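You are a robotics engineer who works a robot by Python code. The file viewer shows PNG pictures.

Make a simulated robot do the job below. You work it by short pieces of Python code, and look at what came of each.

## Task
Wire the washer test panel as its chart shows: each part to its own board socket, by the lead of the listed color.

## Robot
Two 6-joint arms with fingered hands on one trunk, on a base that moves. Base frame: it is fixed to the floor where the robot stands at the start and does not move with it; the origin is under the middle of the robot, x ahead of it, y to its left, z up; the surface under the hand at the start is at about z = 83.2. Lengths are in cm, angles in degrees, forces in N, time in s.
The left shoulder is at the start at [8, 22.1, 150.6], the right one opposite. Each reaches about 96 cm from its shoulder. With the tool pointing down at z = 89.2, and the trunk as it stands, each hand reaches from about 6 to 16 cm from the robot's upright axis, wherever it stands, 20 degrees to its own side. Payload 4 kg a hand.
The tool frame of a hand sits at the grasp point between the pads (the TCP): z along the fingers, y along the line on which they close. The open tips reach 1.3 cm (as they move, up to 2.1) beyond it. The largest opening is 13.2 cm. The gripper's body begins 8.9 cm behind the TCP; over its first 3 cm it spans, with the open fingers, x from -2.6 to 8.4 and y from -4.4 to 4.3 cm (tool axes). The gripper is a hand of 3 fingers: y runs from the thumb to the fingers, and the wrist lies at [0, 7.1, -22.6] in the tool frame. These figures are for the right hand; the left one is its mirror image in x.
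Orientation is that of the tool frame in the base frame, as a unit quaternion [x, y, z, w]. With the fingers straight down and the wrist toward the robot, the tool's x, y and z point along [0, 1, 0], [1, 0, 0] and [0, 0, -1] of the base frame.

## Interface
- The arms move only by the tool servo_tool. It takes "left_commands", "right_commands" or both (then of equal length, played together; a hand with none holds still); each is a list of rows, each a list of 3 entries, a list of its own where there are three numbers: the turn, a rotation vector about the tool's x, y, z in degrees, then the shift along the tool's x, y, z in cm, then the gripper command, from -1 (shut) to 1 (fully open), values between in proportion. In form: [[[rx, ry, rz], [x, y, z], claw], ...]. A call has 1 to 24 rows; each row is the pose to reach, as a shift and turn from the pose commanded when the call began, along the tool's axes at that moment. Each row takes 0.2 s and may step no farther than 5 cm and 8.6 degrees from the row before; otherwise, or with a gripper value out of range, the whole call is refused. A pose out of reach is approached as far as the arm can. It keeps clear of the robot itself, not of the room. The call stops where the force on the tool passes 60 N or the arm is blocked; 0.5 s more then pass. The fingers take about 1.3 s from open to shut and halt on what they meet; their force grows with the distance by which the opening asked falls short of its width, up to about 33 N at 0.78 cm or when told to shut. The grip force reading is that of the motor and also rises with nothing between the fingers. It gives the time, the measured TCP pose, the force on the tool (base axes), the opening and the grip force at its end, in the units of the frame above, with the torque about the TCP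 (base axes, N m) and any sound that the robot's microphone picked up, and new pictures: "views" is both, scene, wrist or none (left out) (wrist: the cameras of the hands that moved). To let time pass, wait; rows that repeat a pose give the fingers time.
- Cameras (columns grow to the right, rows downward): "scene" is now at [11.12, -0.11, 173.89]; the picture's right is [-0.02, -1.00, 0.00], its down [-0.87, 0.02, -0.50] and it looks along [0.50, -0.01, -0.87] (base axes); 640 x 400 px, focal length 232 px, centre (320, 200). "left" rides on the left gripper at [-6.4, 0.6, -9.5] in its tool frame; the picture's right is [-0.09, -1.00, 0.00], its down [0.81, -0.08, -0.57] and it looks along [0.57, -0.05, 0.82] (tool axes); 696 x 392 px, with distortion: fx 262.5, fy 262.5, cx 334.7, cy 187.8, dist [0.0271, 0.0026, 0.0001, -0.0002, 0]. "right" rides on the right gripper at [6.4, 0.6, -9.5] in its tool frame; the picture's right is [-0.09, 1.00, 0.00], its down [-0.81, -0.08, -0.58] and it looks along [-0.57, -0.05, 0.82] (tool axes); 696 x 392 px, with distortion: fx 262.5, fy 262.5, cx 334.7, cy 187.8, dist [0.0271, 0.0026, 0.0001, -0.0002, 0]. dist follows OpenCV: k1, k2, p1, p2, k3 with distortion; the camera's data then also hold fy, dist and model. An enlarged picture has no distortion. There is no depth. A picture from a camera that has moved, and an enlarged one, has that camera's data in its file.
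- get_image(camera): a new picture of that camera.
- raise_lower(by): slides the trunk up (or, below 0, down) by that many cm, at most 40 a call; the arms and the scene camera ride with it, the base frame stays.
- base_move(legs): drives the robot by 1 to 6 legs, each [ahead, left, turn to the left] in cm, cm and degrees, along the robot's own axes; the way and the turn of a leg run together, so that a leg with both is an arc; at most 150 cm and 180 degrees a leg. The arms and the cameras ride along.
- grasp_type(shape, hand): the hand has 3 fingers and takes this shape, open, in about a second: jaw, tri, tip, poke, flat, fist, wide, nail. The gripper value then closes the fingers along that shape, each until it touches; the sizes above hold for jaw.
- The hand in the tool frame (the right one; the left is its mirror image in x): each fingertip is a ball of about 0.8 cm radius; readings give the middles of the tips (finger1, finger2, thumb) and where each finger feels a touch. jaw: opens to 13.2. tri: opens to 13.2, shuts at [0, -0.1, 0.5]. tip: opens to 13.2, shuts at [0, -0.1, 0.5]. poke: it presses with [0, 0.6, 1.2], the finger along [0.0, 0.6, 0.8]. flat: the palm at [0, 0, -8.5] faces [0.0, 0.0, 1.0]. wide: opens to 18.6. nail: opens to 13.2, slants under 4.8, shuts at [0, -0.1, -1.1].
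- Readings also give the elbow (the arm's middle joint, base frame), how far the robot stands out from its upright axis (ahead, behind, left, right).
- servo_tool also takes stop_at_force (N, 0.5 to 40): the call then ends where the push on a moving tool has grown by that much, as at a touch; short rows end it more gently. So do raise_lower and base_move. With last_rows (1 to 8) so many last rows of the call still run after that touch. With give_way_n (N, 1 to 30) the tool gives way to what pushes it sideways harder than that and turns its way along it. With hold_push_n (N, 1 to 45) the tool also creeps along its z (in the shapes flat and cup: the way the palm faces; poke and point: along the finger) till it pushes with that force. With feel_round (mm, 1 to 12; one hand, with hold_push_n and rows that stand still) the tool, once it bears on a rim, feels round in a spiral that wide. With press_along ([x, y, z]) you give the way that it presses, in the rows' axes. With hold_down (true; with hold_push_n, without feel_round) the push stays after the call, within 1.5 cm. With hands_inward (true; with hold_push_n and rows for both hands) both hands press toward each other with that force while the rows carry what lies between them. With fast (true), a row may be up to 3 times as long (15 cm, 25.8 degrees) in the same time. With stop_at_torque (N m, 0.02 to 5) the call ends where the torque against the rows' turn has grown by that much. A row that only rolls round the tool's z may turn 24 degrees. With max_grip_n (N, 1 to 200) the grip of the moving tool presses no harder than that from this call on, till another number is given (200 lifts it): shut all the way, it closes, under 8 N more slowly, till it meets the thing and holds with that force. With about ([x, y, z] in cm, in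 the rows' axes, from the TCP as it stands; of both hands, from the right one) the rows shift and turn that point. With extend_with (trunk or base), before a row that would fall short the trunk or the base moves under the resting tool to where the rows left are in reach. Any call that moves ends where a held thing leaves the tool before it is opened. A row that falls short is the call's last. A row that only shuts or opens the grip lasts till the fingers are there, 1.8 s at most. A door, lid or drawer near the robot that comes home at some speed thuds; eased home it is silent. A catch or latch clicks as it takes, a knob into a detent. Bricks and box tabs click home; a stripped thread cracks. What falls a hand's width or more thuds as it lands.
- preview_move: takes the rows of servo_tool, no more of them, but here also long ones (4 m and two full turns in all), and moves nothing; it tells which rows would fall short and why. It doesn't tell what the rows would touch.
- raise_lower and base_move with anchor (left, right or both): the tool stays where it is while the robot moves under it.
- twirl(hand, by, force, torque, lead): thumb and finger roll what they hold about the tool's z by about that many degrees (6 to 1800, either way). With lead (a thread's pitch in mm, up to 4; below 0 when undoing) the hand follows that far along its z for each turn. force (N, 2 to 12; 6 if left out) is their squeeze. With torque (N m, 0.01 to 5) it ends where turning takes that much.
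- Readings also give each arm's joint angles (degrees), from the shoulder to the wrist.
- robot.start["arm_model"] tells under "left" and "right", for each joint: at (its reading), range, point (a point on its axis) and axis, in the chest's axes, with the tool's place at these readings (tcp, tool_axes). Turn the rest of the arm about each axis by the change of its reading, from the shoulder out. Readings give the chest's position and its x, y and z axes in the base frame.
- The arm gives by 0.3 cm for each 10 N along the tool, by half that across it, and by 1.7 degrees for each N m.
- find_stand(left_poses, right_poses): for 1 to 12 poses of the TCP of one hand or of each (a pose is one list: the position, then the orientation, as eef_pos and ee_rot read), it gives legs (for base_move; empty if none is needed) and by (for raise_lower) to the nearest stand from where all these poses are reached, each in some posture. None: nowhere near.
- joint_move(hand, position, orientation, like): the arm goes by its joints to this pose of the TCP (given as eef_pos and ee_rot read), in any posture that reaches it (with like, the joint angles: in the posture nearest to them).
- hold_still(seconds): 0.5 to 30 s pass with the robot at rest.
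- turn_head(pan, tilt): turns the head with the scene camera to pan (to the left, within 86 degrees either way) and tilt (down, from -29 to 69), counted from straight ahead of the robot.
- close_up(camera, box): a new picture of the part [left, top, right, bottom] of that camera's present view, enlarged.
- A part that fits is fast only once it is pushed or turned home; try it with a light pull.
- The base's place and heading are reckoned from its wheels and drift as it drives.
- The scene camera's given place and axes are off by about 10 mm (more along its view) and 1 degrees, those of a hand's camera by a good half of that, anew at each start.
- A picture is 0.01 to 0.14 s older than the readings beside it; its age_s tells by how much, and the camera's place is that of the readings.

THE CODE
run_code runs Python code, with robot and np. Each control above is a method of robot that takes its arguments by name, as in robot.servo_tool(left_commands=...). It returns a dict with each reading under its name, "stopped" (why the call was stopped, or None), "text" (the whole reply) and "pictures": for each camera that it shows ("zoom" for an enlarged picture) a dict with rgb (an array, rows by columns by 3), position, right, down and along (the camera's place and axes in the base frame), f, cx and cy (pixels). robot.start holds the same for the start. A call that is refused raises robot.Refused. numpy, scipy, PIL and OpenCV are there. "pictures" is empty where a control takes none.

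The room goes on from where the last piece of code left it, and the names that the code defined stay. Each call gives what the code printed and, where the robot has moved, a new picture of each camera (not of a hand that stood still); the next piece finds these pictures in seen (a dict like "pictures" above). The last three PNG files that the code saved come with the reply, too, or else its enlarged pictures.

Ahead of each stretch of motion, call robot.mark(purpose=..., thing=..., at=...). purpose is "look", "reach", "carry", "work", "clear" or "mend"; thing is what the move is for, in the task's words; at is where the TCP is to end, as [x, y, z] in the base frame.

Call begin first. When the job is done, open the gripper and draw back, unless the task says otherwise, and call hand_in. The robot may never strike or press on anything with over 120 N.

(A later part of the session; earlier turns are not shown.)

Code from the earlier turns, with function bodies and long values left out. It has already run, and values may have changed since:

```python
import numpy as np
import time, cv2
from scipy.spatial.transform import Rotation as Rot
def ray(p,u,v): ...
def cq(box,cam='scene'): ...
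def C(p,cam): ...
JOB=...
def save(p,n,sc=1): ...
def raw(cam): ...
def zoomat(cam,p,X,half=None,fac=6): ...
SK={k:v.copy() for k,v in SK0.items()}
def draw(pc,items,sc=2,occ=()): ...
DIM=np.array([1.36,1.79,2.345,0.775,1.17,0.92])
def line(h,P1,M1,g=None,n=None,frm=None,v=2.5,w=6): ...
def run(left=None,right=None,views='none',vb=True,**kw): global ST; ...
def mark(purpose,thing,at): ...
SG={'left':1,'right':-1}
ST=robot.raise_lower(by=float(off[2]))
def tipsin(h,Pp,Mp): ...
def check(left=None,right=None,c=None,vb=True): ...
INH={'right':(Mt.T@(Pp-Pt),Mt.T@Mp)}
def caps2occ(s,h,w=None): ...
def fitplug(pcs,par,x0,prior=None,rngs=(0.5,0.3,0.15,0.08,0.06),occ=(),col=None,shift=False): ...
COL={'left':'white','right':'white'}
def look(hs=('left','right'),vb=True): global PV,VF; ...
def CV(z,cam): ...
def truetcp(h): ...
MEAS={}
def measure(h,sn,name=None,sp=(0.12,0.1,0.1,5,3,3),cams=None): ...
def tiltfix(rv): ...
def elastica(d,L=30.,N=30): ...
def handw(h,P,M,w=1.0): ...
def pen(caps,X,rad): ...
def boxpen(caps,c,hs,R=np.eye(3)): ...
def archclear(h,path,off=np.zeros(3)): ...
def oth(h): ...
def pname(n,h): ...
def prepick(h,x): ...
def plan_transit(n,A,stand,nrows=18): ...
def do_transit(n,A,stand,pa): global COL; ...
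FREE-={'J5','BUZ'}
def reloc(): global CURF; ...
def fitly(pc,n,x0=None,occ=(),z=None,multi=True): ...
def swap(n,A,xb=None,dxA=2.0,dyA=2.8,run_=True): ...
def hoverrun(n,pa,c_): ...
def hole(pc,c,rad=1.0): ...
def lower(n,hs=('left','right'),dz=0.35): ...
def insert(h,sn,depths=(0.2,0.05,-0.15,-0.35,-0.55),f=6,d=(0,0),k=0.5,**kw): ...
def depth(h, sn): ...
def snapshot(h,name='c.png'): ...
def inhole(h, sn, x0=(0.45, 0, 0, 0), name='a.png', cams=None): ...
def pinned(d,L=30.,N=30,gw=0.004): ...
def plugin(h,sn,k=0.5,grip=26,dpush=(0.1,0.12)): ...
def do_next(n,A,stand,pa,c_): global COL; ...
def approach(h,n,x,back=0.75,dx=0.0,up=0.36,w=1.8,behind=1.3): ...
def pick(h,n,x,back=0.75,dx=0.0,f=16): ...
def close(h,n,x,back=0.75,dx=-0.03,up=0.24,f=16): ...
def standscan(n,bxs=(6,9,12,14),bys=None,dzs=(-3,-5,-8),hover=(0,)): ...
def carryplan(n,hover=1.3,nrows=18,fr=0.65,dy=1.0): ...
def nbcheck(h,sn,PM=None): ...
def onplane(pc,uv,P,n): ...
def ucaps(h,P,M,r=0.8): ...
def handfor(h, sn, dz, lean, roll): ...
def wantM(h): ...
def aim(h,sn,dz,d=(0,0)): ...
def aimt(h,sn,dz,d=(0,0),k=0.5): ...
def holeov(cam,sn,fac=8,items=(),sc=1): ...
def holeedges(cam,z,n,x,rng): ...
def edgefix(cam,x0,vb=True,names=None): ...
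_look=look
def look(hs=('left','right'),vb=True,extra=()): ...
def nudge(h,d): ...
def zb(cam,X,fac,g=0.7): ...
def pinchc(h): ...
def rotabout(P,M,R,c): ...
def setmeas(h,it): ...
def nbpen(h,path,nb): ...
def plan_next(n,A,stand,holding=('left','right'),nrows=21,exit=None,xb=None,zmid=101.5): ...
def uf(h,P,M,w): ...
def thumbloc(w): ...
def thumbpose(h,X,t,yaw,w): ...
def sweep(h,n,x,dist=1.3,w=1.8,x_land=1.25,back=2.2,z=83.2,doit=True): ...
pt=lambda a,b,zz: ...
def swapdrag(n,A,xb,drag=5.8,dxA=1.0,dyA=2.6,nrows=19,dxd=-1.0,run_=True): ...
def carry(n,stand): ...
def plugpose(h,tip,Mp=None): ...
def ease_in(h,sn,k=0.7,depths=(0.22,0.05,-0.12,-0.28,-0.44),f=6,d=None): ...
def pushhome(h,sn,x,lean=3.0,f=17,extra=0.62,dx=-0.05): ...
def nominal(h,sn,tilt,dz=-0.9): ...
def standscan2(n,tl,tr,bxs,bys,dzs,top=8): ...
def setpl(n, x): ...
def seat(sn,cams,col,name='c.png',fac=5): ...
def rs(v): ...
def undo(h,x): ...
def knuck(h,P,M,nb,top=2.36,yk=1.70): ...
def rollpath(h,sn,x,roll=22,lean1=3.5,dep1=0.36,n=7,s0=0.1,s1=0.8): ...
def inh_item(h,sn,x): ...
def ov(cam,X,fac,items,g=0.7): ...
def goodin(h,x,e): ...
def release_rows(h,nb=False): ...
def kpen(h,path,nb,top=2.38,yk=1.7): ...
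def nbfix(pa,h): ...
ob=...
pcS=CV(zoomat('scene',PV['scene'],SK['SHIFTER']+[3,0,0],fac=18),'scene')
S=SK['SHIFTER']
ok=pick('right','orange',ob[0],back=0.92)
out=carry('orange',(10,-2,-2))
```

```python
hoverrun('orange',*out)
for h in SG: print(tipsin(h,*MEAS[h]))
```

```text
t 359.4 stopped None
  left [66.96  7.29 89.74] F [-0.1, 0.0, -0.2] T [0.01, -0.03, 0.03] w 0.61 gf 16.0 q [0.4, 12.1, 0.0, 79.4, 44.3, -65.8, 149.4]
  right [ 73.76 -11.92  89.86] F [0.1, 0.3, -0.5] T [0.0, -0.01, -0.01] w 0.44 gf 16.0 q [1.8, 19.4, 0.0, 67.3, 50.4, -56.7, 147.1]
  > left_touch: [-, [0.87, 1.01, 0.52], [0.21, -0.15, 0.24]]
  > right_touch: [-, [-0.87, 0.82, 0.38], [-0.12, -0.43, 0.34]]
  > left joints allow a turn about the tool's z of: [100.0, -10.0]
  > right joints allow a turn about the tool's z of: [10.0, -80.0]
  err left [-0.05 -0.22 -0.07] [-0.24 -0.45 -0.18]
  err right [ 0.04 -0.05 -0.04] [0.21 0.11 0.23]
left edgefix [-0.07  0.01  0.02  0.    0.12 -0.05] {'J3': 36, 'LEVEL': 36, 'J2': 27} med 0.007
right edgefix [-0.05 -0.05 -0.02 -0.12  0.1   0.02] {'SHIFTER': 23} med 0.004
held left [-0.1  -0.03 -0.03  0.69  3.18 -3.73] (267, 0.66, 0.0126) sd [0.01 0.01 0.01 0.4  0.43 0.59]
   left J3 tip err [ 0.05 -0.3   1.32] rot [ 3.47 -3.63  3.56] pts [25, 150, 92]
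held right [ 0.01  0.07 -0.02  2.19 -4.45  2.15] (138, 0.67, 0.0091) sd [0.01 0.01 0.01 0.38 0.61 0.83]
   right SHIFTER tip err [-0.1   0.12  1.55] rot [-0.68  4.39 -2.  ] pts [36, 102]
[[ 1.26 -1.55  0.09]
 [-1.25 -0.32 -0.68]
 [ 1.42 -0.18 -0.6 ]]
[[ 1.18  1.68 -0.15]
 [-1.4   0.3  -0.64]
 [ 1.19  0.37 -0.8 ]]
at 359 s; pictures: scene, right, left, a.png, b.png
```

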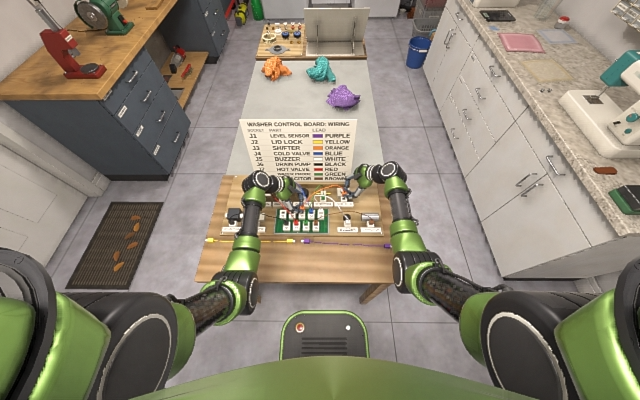

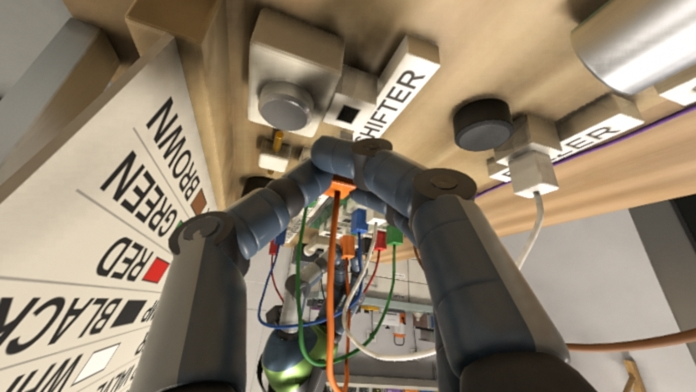

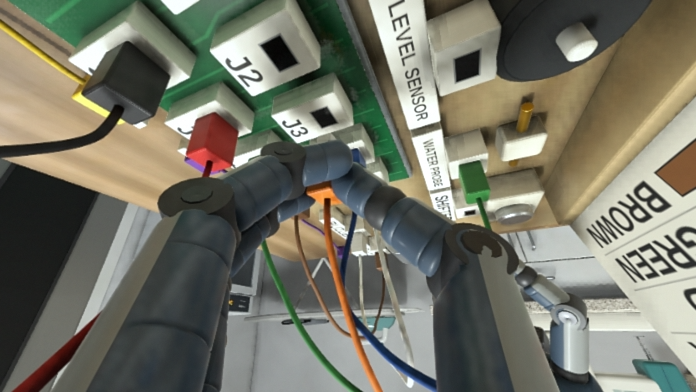

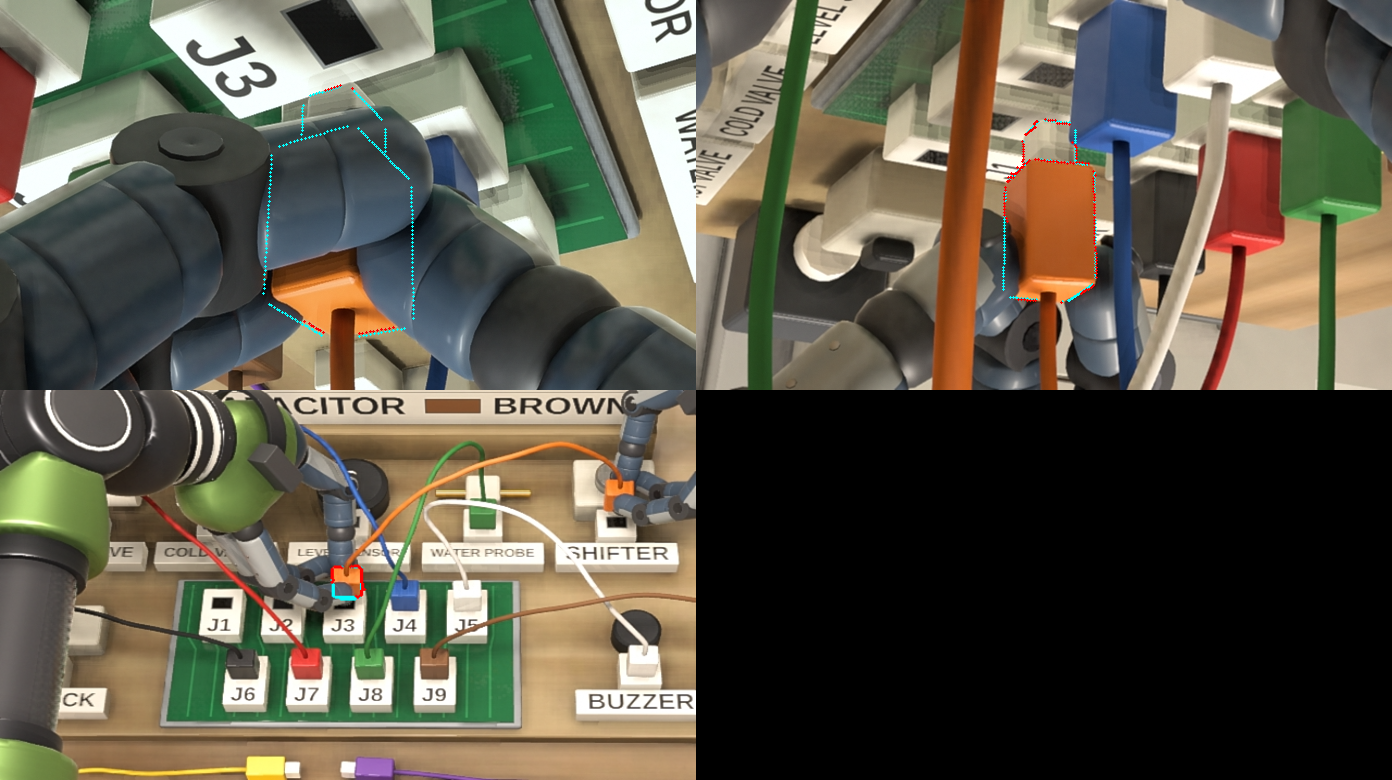

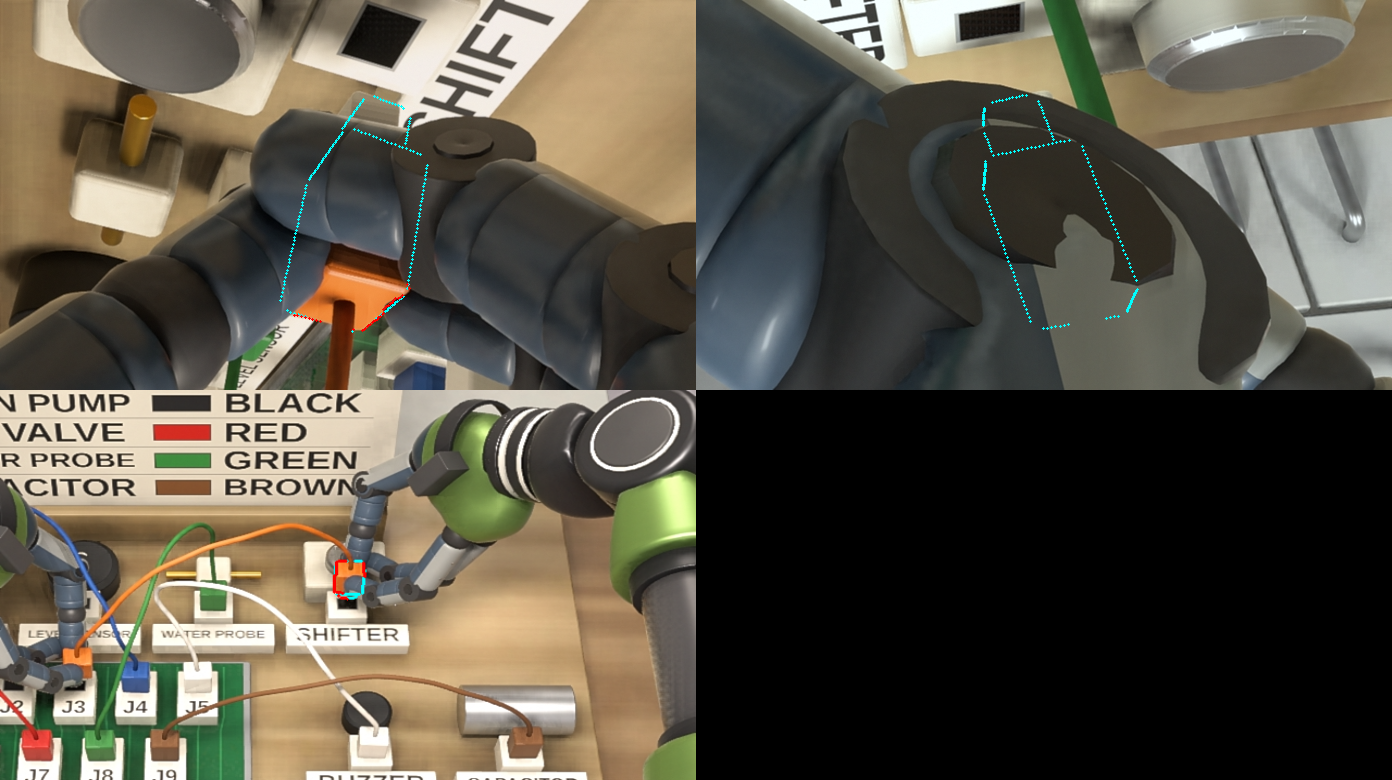

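```python
def bladeview(h,fac=10):
    Pp,Mp=MEAS[h];X=Pp+Mp[:,2]*1.8;pc=CV(zoomat(h,PV[h],X,fac=fac),h);pc=dict(pc);g=pc['rgb'].astype(float);lo,hi=np.percentile(g,[3,97]);pc['rgb']=(255*np.clip((g-lo)/(hi-lo),0,1)**0.7).astype(np.uint8)
    return pc,draw(pc,[(Pp,Mp,DIM)],1,())
pcB,im=bladeview('right');_,im2=bladeview('left');save(np.concatenate([im,im2],1),'a.png')
save(np.concatenate([ov('scene',MEAS['right'][0],32,[(*MEAS['right'],DIM)]),ov('right',MEAS['right'][0]+[0,0,1],7,[(*MEAS['right'],DIM)])],1),'b.png')
```

```text
at 359 s; pictures: a.png, b.png
```

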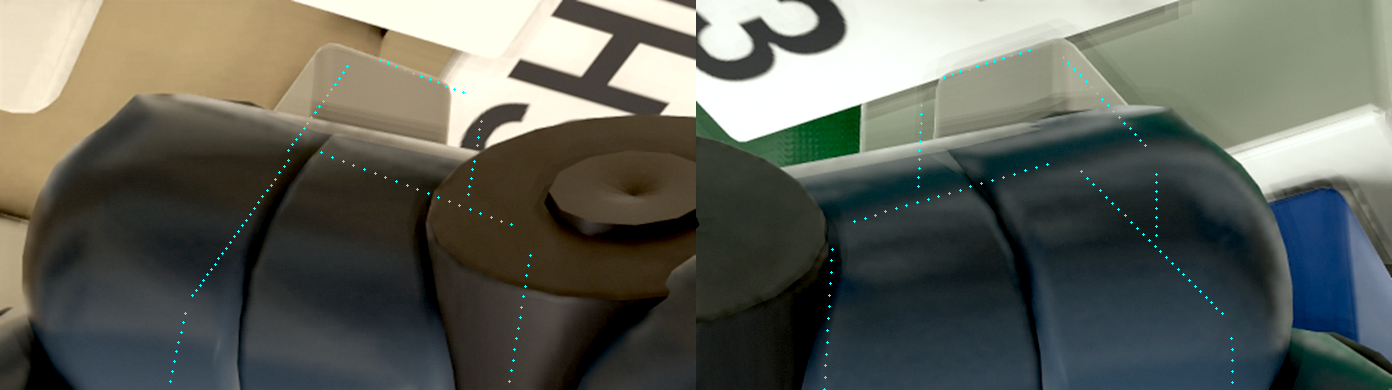

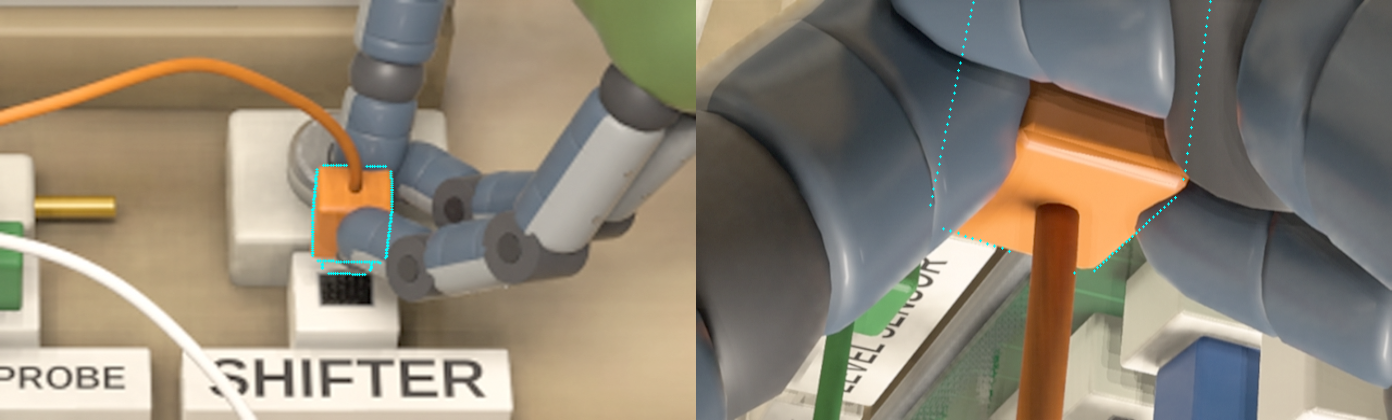

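```python
MAN={}
def setman(h,pts,fac=10):
    pc,_=bladeview(h,fac);Pt,Mt=truetcp(h);R=[ray(pc,*p) for p in pts];MAN[h]=(Mt.T@(R[0][0]-Pt),np.array([Mt.T@r[1] for r in R]))
_TH=np.linspace(0,2*np.pi,180,endpoint=False);_N=np.c_[np.cos(_TH),np.sin(_TH)]
def manres(h,Pp,Mp):
    if h not in MAN: return np.zeros(0)
    Pt,Mt=truetcp(h);o=Pt+Mt@MAN[h][0];D=MAN[h][1]@Mt.T;r=0.07;z1=DIM[2]/2+DIM[5]
    Cn=Pp+np.array([[a*(DIM[3]/2-r),b*(DIM[4]/2-r),z] for a in(-1,1) for b in(-1,1) for z in(0.5,z1-r)])@Mp.T
    w=Cn.mean(0)-o;L=np.linalg.norm(w);w/=L;u=np.cross(w,Mt[:,1]);u/=np.linalg.norm(u);v=np.cross(w,u);pj=lambda V:np.c_[V@u,V@v]/(V@w)[:,None]*L
    hs=(pj(Cn-o)@_N.T).max(0)+r;return (pj(D)@_N.T-hs).max(1)
def held(h,Pp,Mp,name='a.png',fac=3,sp=(0.2,0.05,0.05,8,3,3),rngs=(0.3,0.2,0.12,0.07,0.05),vb=True,pcs=None):
    occ=caps2occ(ST,'left')+caps2occ(ST,'right');useman=pcs is not None
    if pcs is None: pcs=[C(zoomat(h,raw(h),Pp+Mp[:,2]*0.3,fac=fac),h)]
    c=np.array([0,0,-0.55])
    def par(x):
        M=Mp@Rot.from_rotvec(np.radians(x[3:])).as_matrix();return Pp+Mp@(x[:3]+c)-M@c,M,DIM
    x,q=fitplug(pcs,par,np.zeros(6),prior=lambda x:np.r_[x/np.array(sp),manres(h,*par(x)[:2])/0.012 if useman else []],rngs=rngs,occ=occ,col=COL[h])
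    it=par(x);ims=[]
    for pc in pcs:
        im=draw(pc,[it],1,())
        for p2,m in fitplug.last[1]:
            if p2 is pc:
                for u,v in m[1]: cv2.circle(im,(int(u),int(v)),1,(255,0,0),-1)
        ims.append(cv2.resize(im,(696,390)))
    if name: save(np.concatenate(ims,0) if len(ims)<3 else np.concatenate([np.concatenate(ims[:2],1),np.concatenate((ims[2:]+[ims[0]*0])[:2],1)],0),name)
    if vb: print('held',h,x,q,'man',manres(h,*it[:2]).round(2) if useman else '')
    return it[0],it[1],q
setman('right',[(290,90),(305,68),(360,53),(400,68),(430,79),(449,105),(448,135)]);setman('left',[(240,100),(239,130),(270,66),(330,47),(395,62),(420,94)])
for h in SG: print(manres(h,*MEAS[h]).round(2))
measure('left','J3',sp=(0.12,0.1,0.1,4,3,3));measure('right','SHIFTER',sp=(0.12,0.1,0.1,4,4,3),cams=('right','scene'))
for h in SG: print(tipsin(h,*MEAS[h]))
save(np.concatenate([bladeview('right')[1],bladeview('left')[1]],1),'c.png')
```

```text
[-0.07 -0.07  0.02  0.02  0.09  0.07]
[ 0.18  0.18  0.01  0.    0.01 -0.09 -0.16]
held left [ 0.   -0.    0.04 -0.48  1.56  0.29] (274, 0.54, 0.0184) man [ 0.   -0.   -0.    0.01  0.01 -0.01]
   left J3 tip err [ 0.12 -0.32  1.29] rot [ 3.05 -5.19  3.21] pts [29, 154, 91]
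held right [0.   0.01 0.   0.19 4.49 0.58] (121, 0.71, 0.0104) man [ 0.    0.    0.01 -0.   -0.01 -0.    0.  ]
   right SHIFTER tip err [0.11 0.12 1.53] rot [-0.59 -0.1  -2.56] pts [28, 93]
[[ 1.23 -1.56  0.08]
 [-1.25 -0.31 -0.75]
 [ 1.42 -0.19 -0.6 ]]
[[ 1.16  1.66 -0.07]
 [-1.38  0.3  -0.76]
 [ 1.2   0.35 -0.71]]
at 359 s; pictures: a.png, b.png, c.png
```

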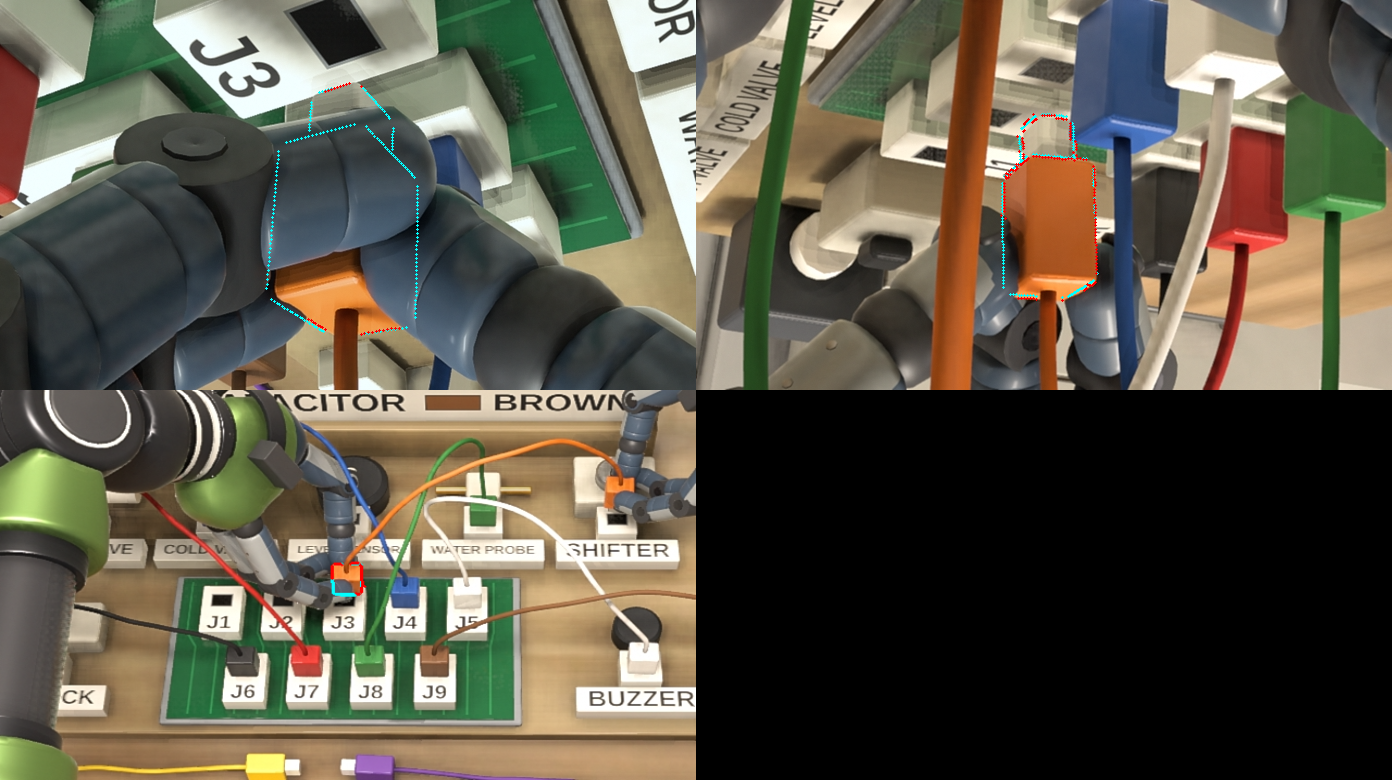

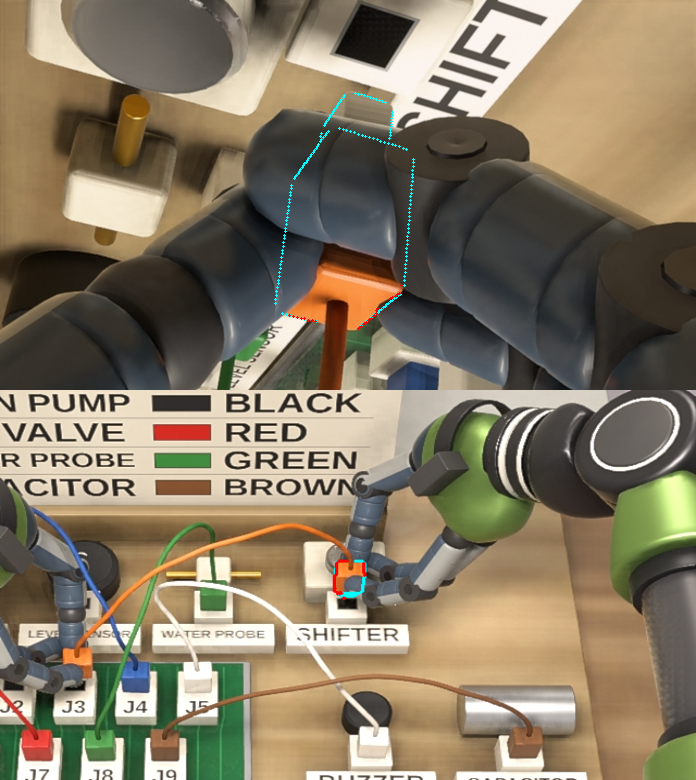

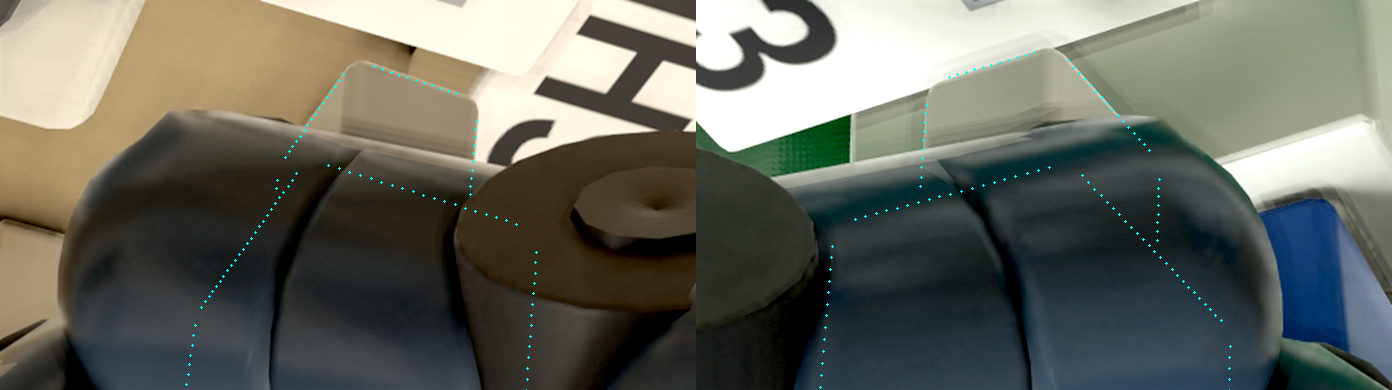

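```python
def lower(n,hs=('left','right'),dz=0.35,k=0.85):
    sn=dict(zip(('left','right'),JOB[n][:2]));pa={h:line(h,*aimt(h,sn[h],dz,k=k),n=3) for h in hs}
    c_=check(pa.get('left'),pa.get('right'),vb=False);print(c_)
    if c_[0]<1.5 or not c_[2]: return False
    mark('carry',n+' lead',pa[hs[0]][-1][0]);r=run(pa.get('left'),pa.get('right'));look()
    o={h:measure(h,sn[h],sp=(0.08,0.08,0.08,2.5,1.5,1.5)) for h in hs}
    save(np.concatenate([holeov(h,sn[h],8,[(*MEAS[h],DIM)]) for h in hs],1),'c.png');return o
o=lower('orange')
```

```text
(21.2, 16.1, np.True_)
t 360.4 stopped None
  left [67.15  7.64 88.78] F [0.1, -0.3, 0.5] T [-0.03, -0.03, -0.01] w 0.61 gf 15.8 q [0.8, 16.3, 0.0, 72.3, 44.5, -69.3, 148.6]
  right [ 73.79 -11.74  88.66] F [0.3, -0.7, 0.3] T [0.0, 0.03, -0.03] w 0.44 gf 16.2 q [1.2, 20.3, 0.0, 64.8, 49.7, -56.6, 144.9]
  > left_touch: [-, [0.82, 0.91, 0.49], [0.18, -0.23, 0.32]]
  > right_touch: [-, [-0.88, 0.82, 0.37], [-0.14, -0.48, 0.36]]
  > left joints allow a turn about the tool's z of: [90.0, -20.0]
  > right joints allow a turn about the tool's z of: [20.0, -70.0]
  err left [0.02 0.19 0.11] [ 0.05  0.4  -0.  ]
  err right [ 0.13  0.12 -0.2 ] [ 0.15  0.1  -0.41]
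left edgefix [-0.01  0.   -0.   -0.   -0.03  0.11] {'J3': 22, 'LEVEL': 34, 'J2': 23} med 0.004
right edgefix [-0.03 -0.06 -0.02 -0.16  0.07  0.05] {'SHIFTER': 20} med 0.003
held left [ 0.03  0.03  0.02  0.35 -0.72 -1.4 ] (252, 0.81, 0.007) man [ 0.   -0.   -0.   -0.    0.01 -0.02]
   left J3 tip err [0.04 0.02 0.38] rot [3.44 0.23 1.92] pts [34, 126, 92]
held right [ 0.01  0.03 -0.    0.44 -0.08 -0.06] (146, 0.71, 0.0113) man [-0.    0.    0.   -0.01 -0.01 -0.    0.  ]
   right SHIFTER tip err [-0.03  0.05  0.3 ] rot [-2.19  0.07 -0.81] pts [48, 10, 88]
at 360 s; pictures: scene, right, left, a.png, b.png, c.png
```

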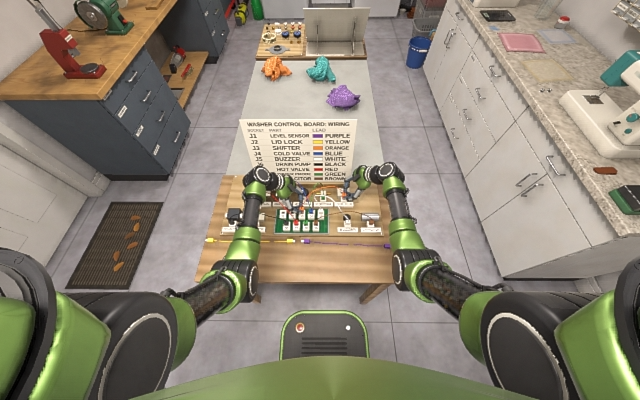

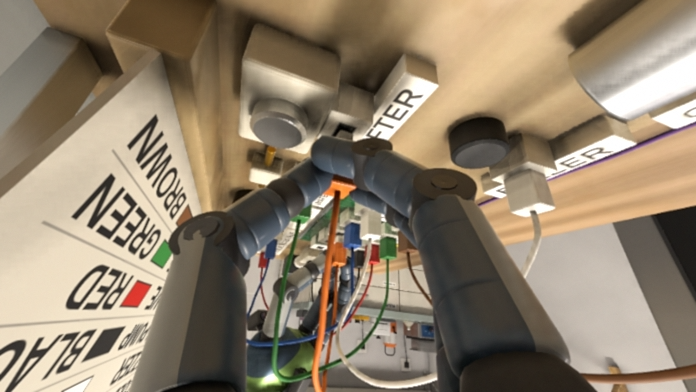

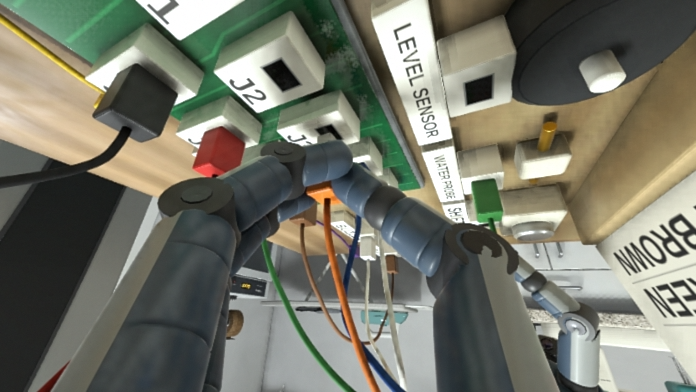

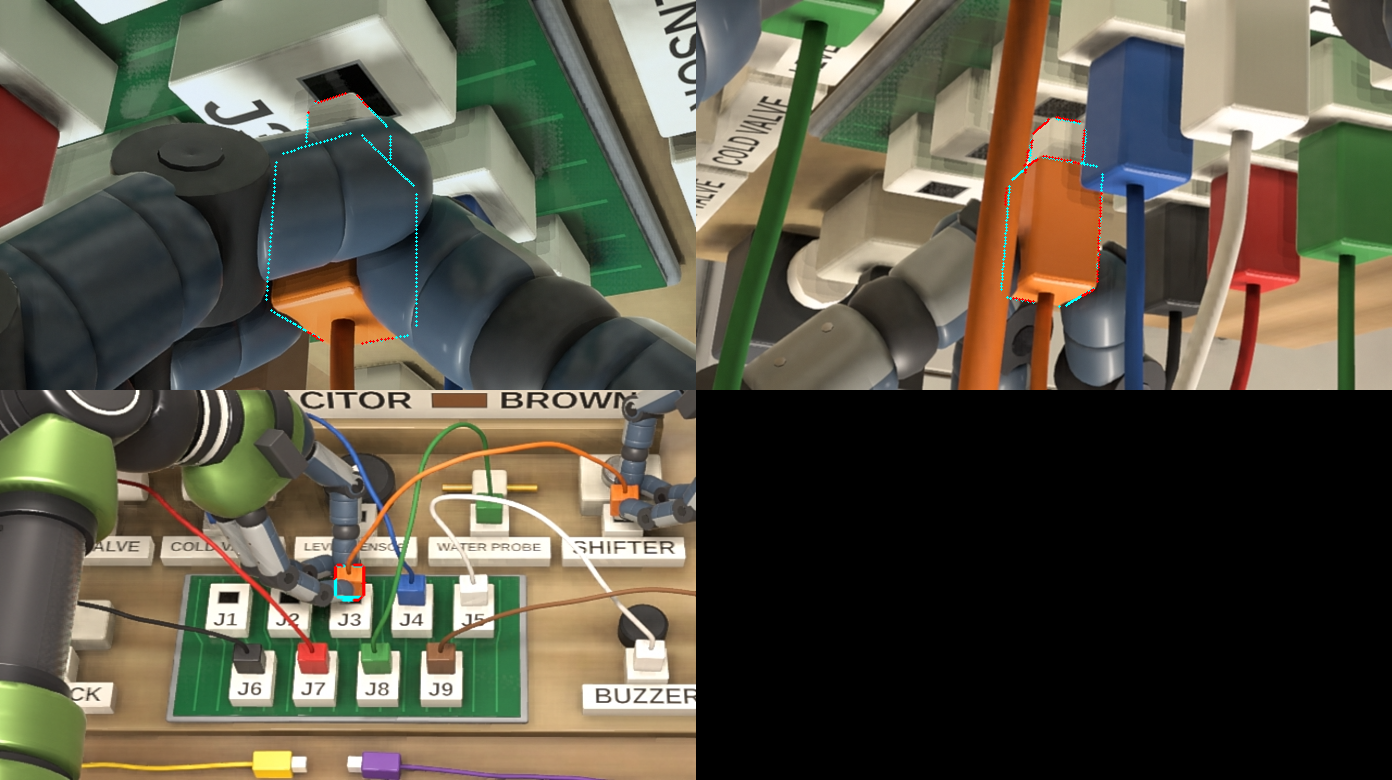

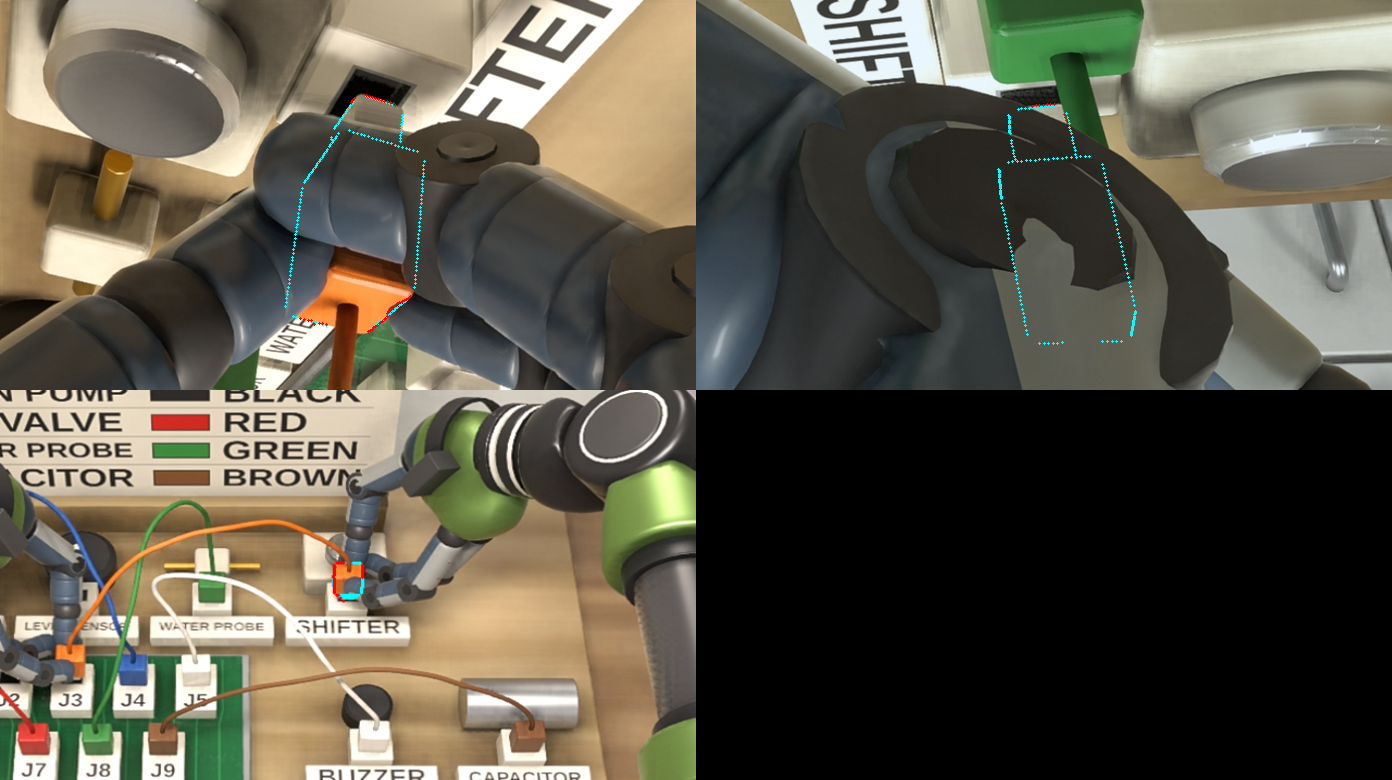

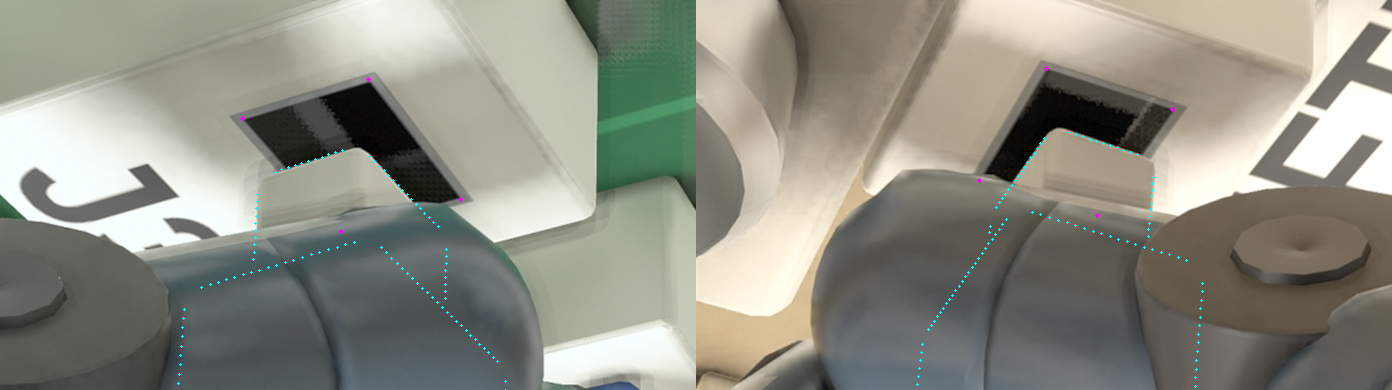

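```python
print(nbcheck('left','J3'))
x,it,e=ease_in('left','J3',k=0.8,depths=(0.2,0.05,-0.12,-0.28,-0.46))
if goodin('left',x,e) and x[1]>1.0: print(pushhome('left','J3',x,f=25,extra=0.6)[0])
```

```text
[('J5', (np.float64(-6.19), 't1')), ('J6', (np.float64(-2.89), 'u2')), ('J4', (np.float64(-2.28), 't1')), ('J8', (np.float64(-3.04), 'l1')), ('J9', (np.float64(-5.66), 'l1')), ('J7', (np.float64(-1.89), 'l2'))]
t 361.8 stopped None
  left [67.11  7.62 88.17] F [0.2, 0.4, 4.3] T [-0.05, 0.05, -0.02] w 0.61 gf 15.8 q [0.7, 17.2, 0.0, 69.8, 45.3, -69.3, 146.3]
  > left_touch: [-, [0.9, 1.12, 0.52], [0.14, -0.24, 0.29]]
  > right_touch: [-, [-0.9, 0.86, 0.37], [-0.13, -0.53, 0.27]]
  > left joints allow a turn about the tool's z of: [80.0, -20.0]
  err left [-0.09  0.05  0.08] [0.27 0.22 0.04]
  by hand: tip [-0.04  0.01 -0.3 ] rot [3.46 0.25 0.37]
inhole J3 [ 0.25  2.58 -0.77 -0.29  0.01 -0.  ] (250, 0.63, 0.0124)
[[ 1.21 -1.62 -0.04]
 [-1.32 -0.4  -0.8 ]
 [ 1.3  -0.3  -0.73]]
  push d [-0.03  0.02] 1.16
t 363.5 stopped None
  left [67.22  7.68 87.38] F [0.2, -0.3, 11.2] T [-0.05, 0.1, 0.0] w 0.61 gf 27.6 q [0.9, 17.7, 0.0, 67.6, 46.0, -68.3, 144.9]
  > left_touch: [-, [0.88, 1.13, 0.45], [0.08, -0.18, 0.2]]
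  > right_touch: [-, [-0.86, 0.8, 0.4], [-0.19, -0.52, 0.26]]
  > left joints allow a turn about the tool's z of: [70.0, -20.0]
  > heard: snap
  err left [0.13 0.12 0.36] [-0.22  0.05  0.09]
inhole J3 [ 0.9   0.05  0.28  0.14 -0.    0.02] (206, 0.56, 0.0134)
[[ 1.32 -1.48 -0.2 ]
 [-1.39 -0.32 -0.87]
 [ 1.18 -0.2  -0.69]]
True
at 364 s; pictures: scene, left, a.png
```

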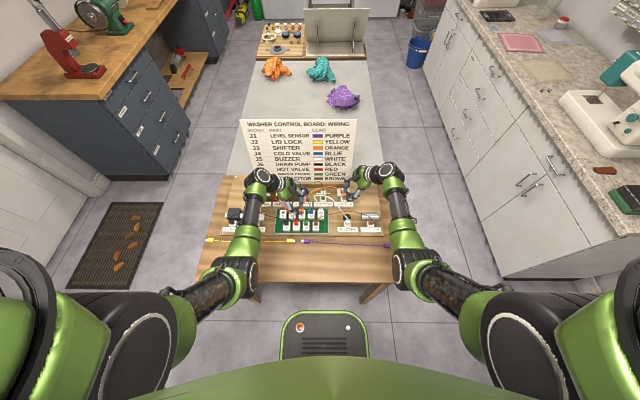

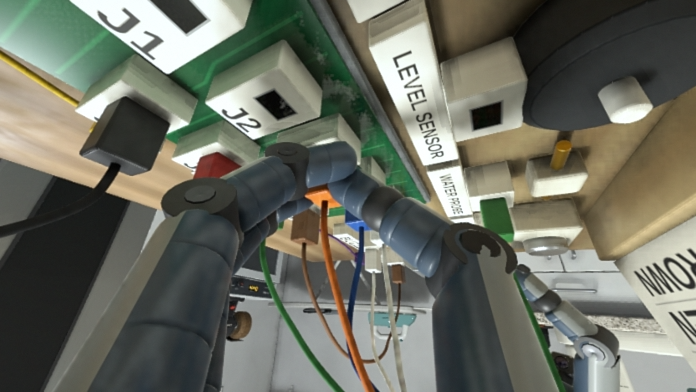

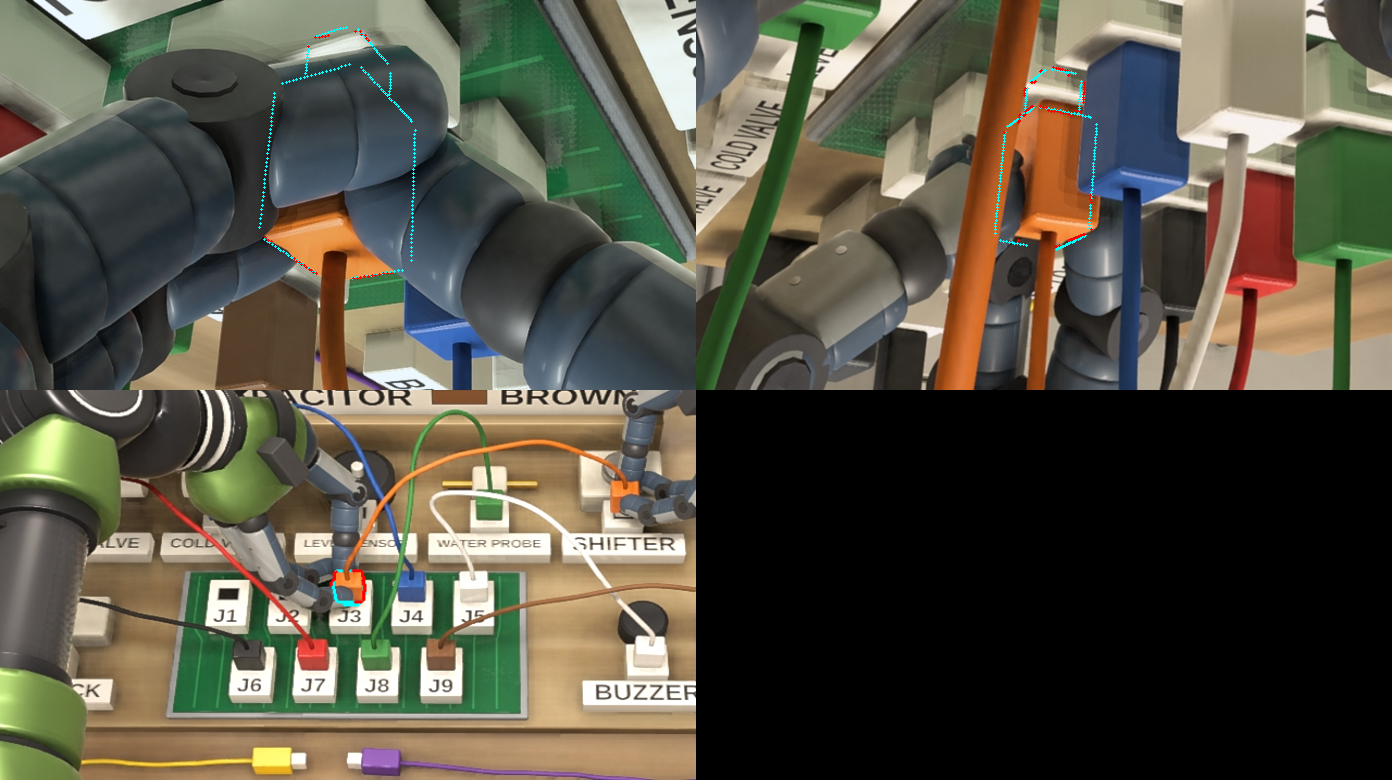

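```python
look();e,rv,q=measure('right','SHIFTER',sp=(0.06,0.06,0.06,2,1.2,1.2),name='c.png',cams=('right','scene'))
if q[1]>0.6 and np.abs(manres('right',*MEAS['right'])).max()<0.04:
    x,it,e=ease_in('right','SHIFTER',k=0.7,depths=(0.15,0.0,-0.15,-0.3,-0.46))
    if goodin('right',x,e) and x[1]<-0.8: print(pushhome('right','SHIFTER',x,f=25,extra=0.6)[0])
```

```text
left edgefix [-0.02  0.01  0.02  0.06 -0.05  0.06] {'LEVEL': 31, 'J2': 36} med 0.005
right edgefix [ 0.    0.01 -0.    0.02 -0.01  0.01] {'SHIFTER': 9} med 0.003
held right [-0.07 -0.18  0.11 -0.82  0.22 -1.3 ] (127, 0.56, 0.0156) man [ 0.01  0.01  0.01 -0.   -0.01  0.    0.01]
   right SHIFTER tip err [-0.18 -0.03  0.09] rot [-2.96 -0.02  0.63] pts [32, 95]
at 364 s; pictures: c.png
```

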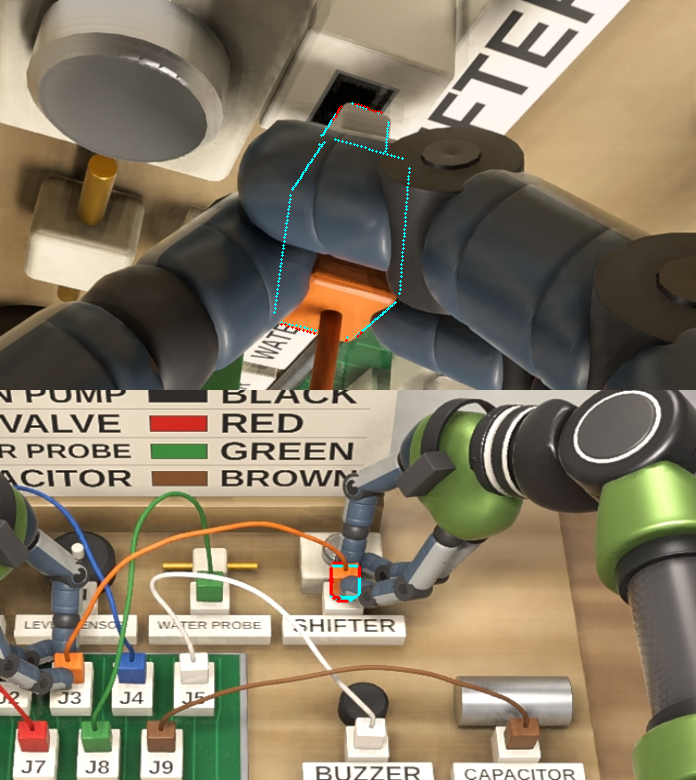

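```python
undo('right',[-0.07,-0.18,0.11,-0.82,0.22,-1.3]);a=holeov('right','SHIFTER',8,[(*MEAS['right'],DIM)])
best=None
for x0 in(VF['right'],[-0.03,-0.06,-0.02,-0.16,0.07,0.05],[0,0,0,0,0.15,0],[0,0,0,-0.15,0,0],[0,0,0,0.15,0,0],[0,0,0,0,-0.15,0]):
    print(edgefix('right',np.array(x0,float)).round(2))
save(a,'a.png')
```

```text
right edgefix [-0.    0.01  0.    0.02  0.01  0.  ] {'SHIFTER': 8} med 0.001
[-0.    0.01  0.    0.02  0.01  0.  ]
right edgefix [-0.07 -0.03 -0.01 -0.09  0.16  0.08] {'SHIFTER': 19} med 0.006
[-0.07 -0.03 -0.01 -0.09  0.16  0.08]
right edgefix [-0.07 -0.03 -0.01 -0.09  0.16  0.08] {'SHIFTER': 17} med 0.006
[-0.07 -0.03 -0.01 -0.09  0.16  0.08]
right edgefix [-0.07 -0.03 -0.01 -0.09  0.16  0.08] {'SHIFTER': 18} med 0.006
[-0.07 -0.03 -0.01 -0.09  0.16  0.08]
right edgefix [-0.    0.01  0.    0.02  0.01  0.  ] {'SHIFTER': 8} med 0.001
[-0.    0.01  0.    0.02  0.01  0.  ]
[ 0.    0.    0.    0.   -0.15  0.  ]
at 364 s; pictures: a.png
```

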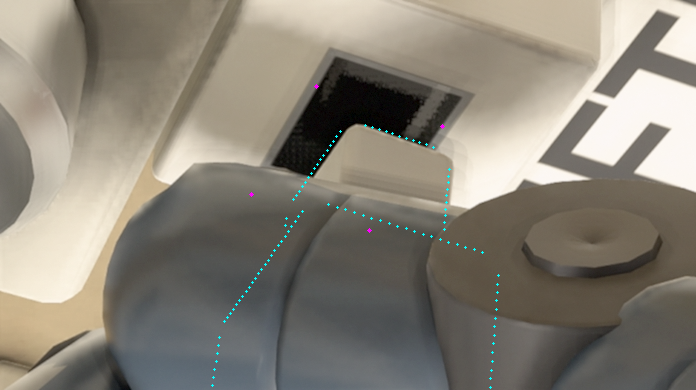

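```python
import io,contextlib,re
USUAL={'left':np.array([-0.05,0.03,0.02,0.05,0.05,0.1]),'right':np.array([-0.05,-0.03,-0.02,-0.08,0.11,0.06])}
def look(hs=('left','right'),vb=True,extra=()):
    _look(hs,vb=False)
    for cam in('left','right'):
        best=(0,USUAL[cam].copy(),cam+' no holes\n')
        for x0 in(VF[cam],USUAL[cam],USUAL[cam]*2):
            s=io.StringIO()
            with contextlib.redirect_stdout(s): x=edgefix(cam,np.array(x0,float),True,names=list(FREE)+list(extra))
            n=sum(int(k) for k in re.findall(r"': (\d+)",s.getvalue()))
            if n>best[0]: best=(n,x,s.getvalue())
            if n>60: break
        VF[cam]=best[1]
        if vb: print(best[2],end='')
PVold=PV;INHr=INH['right'];look();INH['right']=INHr
e,rv,q=measure('right','SHIFTER',sp=(0.06,0.06,0.06,2,1.2,1.2),name='c.png',cams=('right','scene'))
save(holeov('right','SHIFTER',8,[(*MEAS['right'],DIM)]),'a.png')
if q[1]>0.62 and np.abs(manres('right',*MEAS['right'])).max()<0.04 and 0.2<e[2]<0.5:
    x,it,e=ease_in('right','SHIFTER',k=0.7,depths=(0.18,0.02,-0.14,-0.3,-0.46))
    if goodin('right',x,e) and x[1]<-0.8: print(pushhome('right','SHIFTER',x,f=25,extra=0.6)[0])
```

```text
left edgefix [-0.04  0.02  0.01  0.06 -0.05  0.06] {'LEVEL': 36, 'J2': 36} med 0.007
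right edgefix [-0.07 -0.03 -0.01 -0.09  0.16  0.08] {'SHIFTER': 18} med 0.006
held right [ 0.   -0.03  0.01 -0.39 -0.26 -0.4 ] (117, 0.8, 0.0082) man [ 0.01  0.01  0.01 -0.   -0.01 -0.    0.01]
   right SHIFTER tip err [-0.08  0.02  0.34] rot [-2.45  0.43 -0.31] pts [28, 89]
t 365.1 stopped None
  right [ 73.72 -11.9   88.14] F [0.3, -0.3, 4.2] T [0.04, 0.01, 0.02] w 0.43 gf 15.9 q [1.1, 20.7, 0.0, 63.2, 50.2, -55.7, 143.0]
  > left_touch: [-, [0.98, 1.11, 0.49], [0.1, -0.26, 0.25]]
  > right_touch: [-, [-0.89, 0.71, 0.43], [-0.07, -0.42, 0.3]]
  > right joints allow a turn about the tool's z of: [20.0, -60.0]
  err right [0.   0.09 0.1 ] [-0.06 -0.33  0.16]
  by hand: tip [ 0.01 -0.07 -0.26] rot [-2.97 -0.21  0.11]
inhole SHIFTER [ 0.22 -2.15  0.82  0.44 -0.   -0.  ] (123, 0.72, 0.0069)
[[ 1.16  1.7  -0.08]
 [-1.39  0.2  -0.74]
 [ 1.27  0.44 -0.74]]
  push d [-0.07 -0.  ] 1.19
t 366.8 stopped None
  right [ 73.75 -11.97  87.36] F [-0.2, -1.9, 11.3] T [0.07, 0.04, 0.02] w 0.43 gf 27.8 q [1.2, 21.4, 0.0, 60.7, 51.5, -54.7, 141.2]
  > left_touch: [-, [0.92, 1.18, 0.5], [0.0, -0.22, 0.2]]
  > right_touch: [-, [-0.94, 0.73, 0.39], [-0.17, -0.58, 0.32]]
  > right joints allow a turn about the tool's z of: [20.0, -60.0]
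  > heard: snap
  err right [ 0.1  -0.03  0.29] [ 0.32 -0.03  0.03]
inhole SHIFTER [ 0.85 -1.3   0.4  -1.7  -0.   -0.02] (126, 0.57, 0.0109)
[[ 1.55  1.67 -0.19]
 [-1.06  0.39 -0.83]
 [ 1.4   0.36 -0.66]]
True
at 367 s; pictures: scene, right, c.png, a.png, b.png
```

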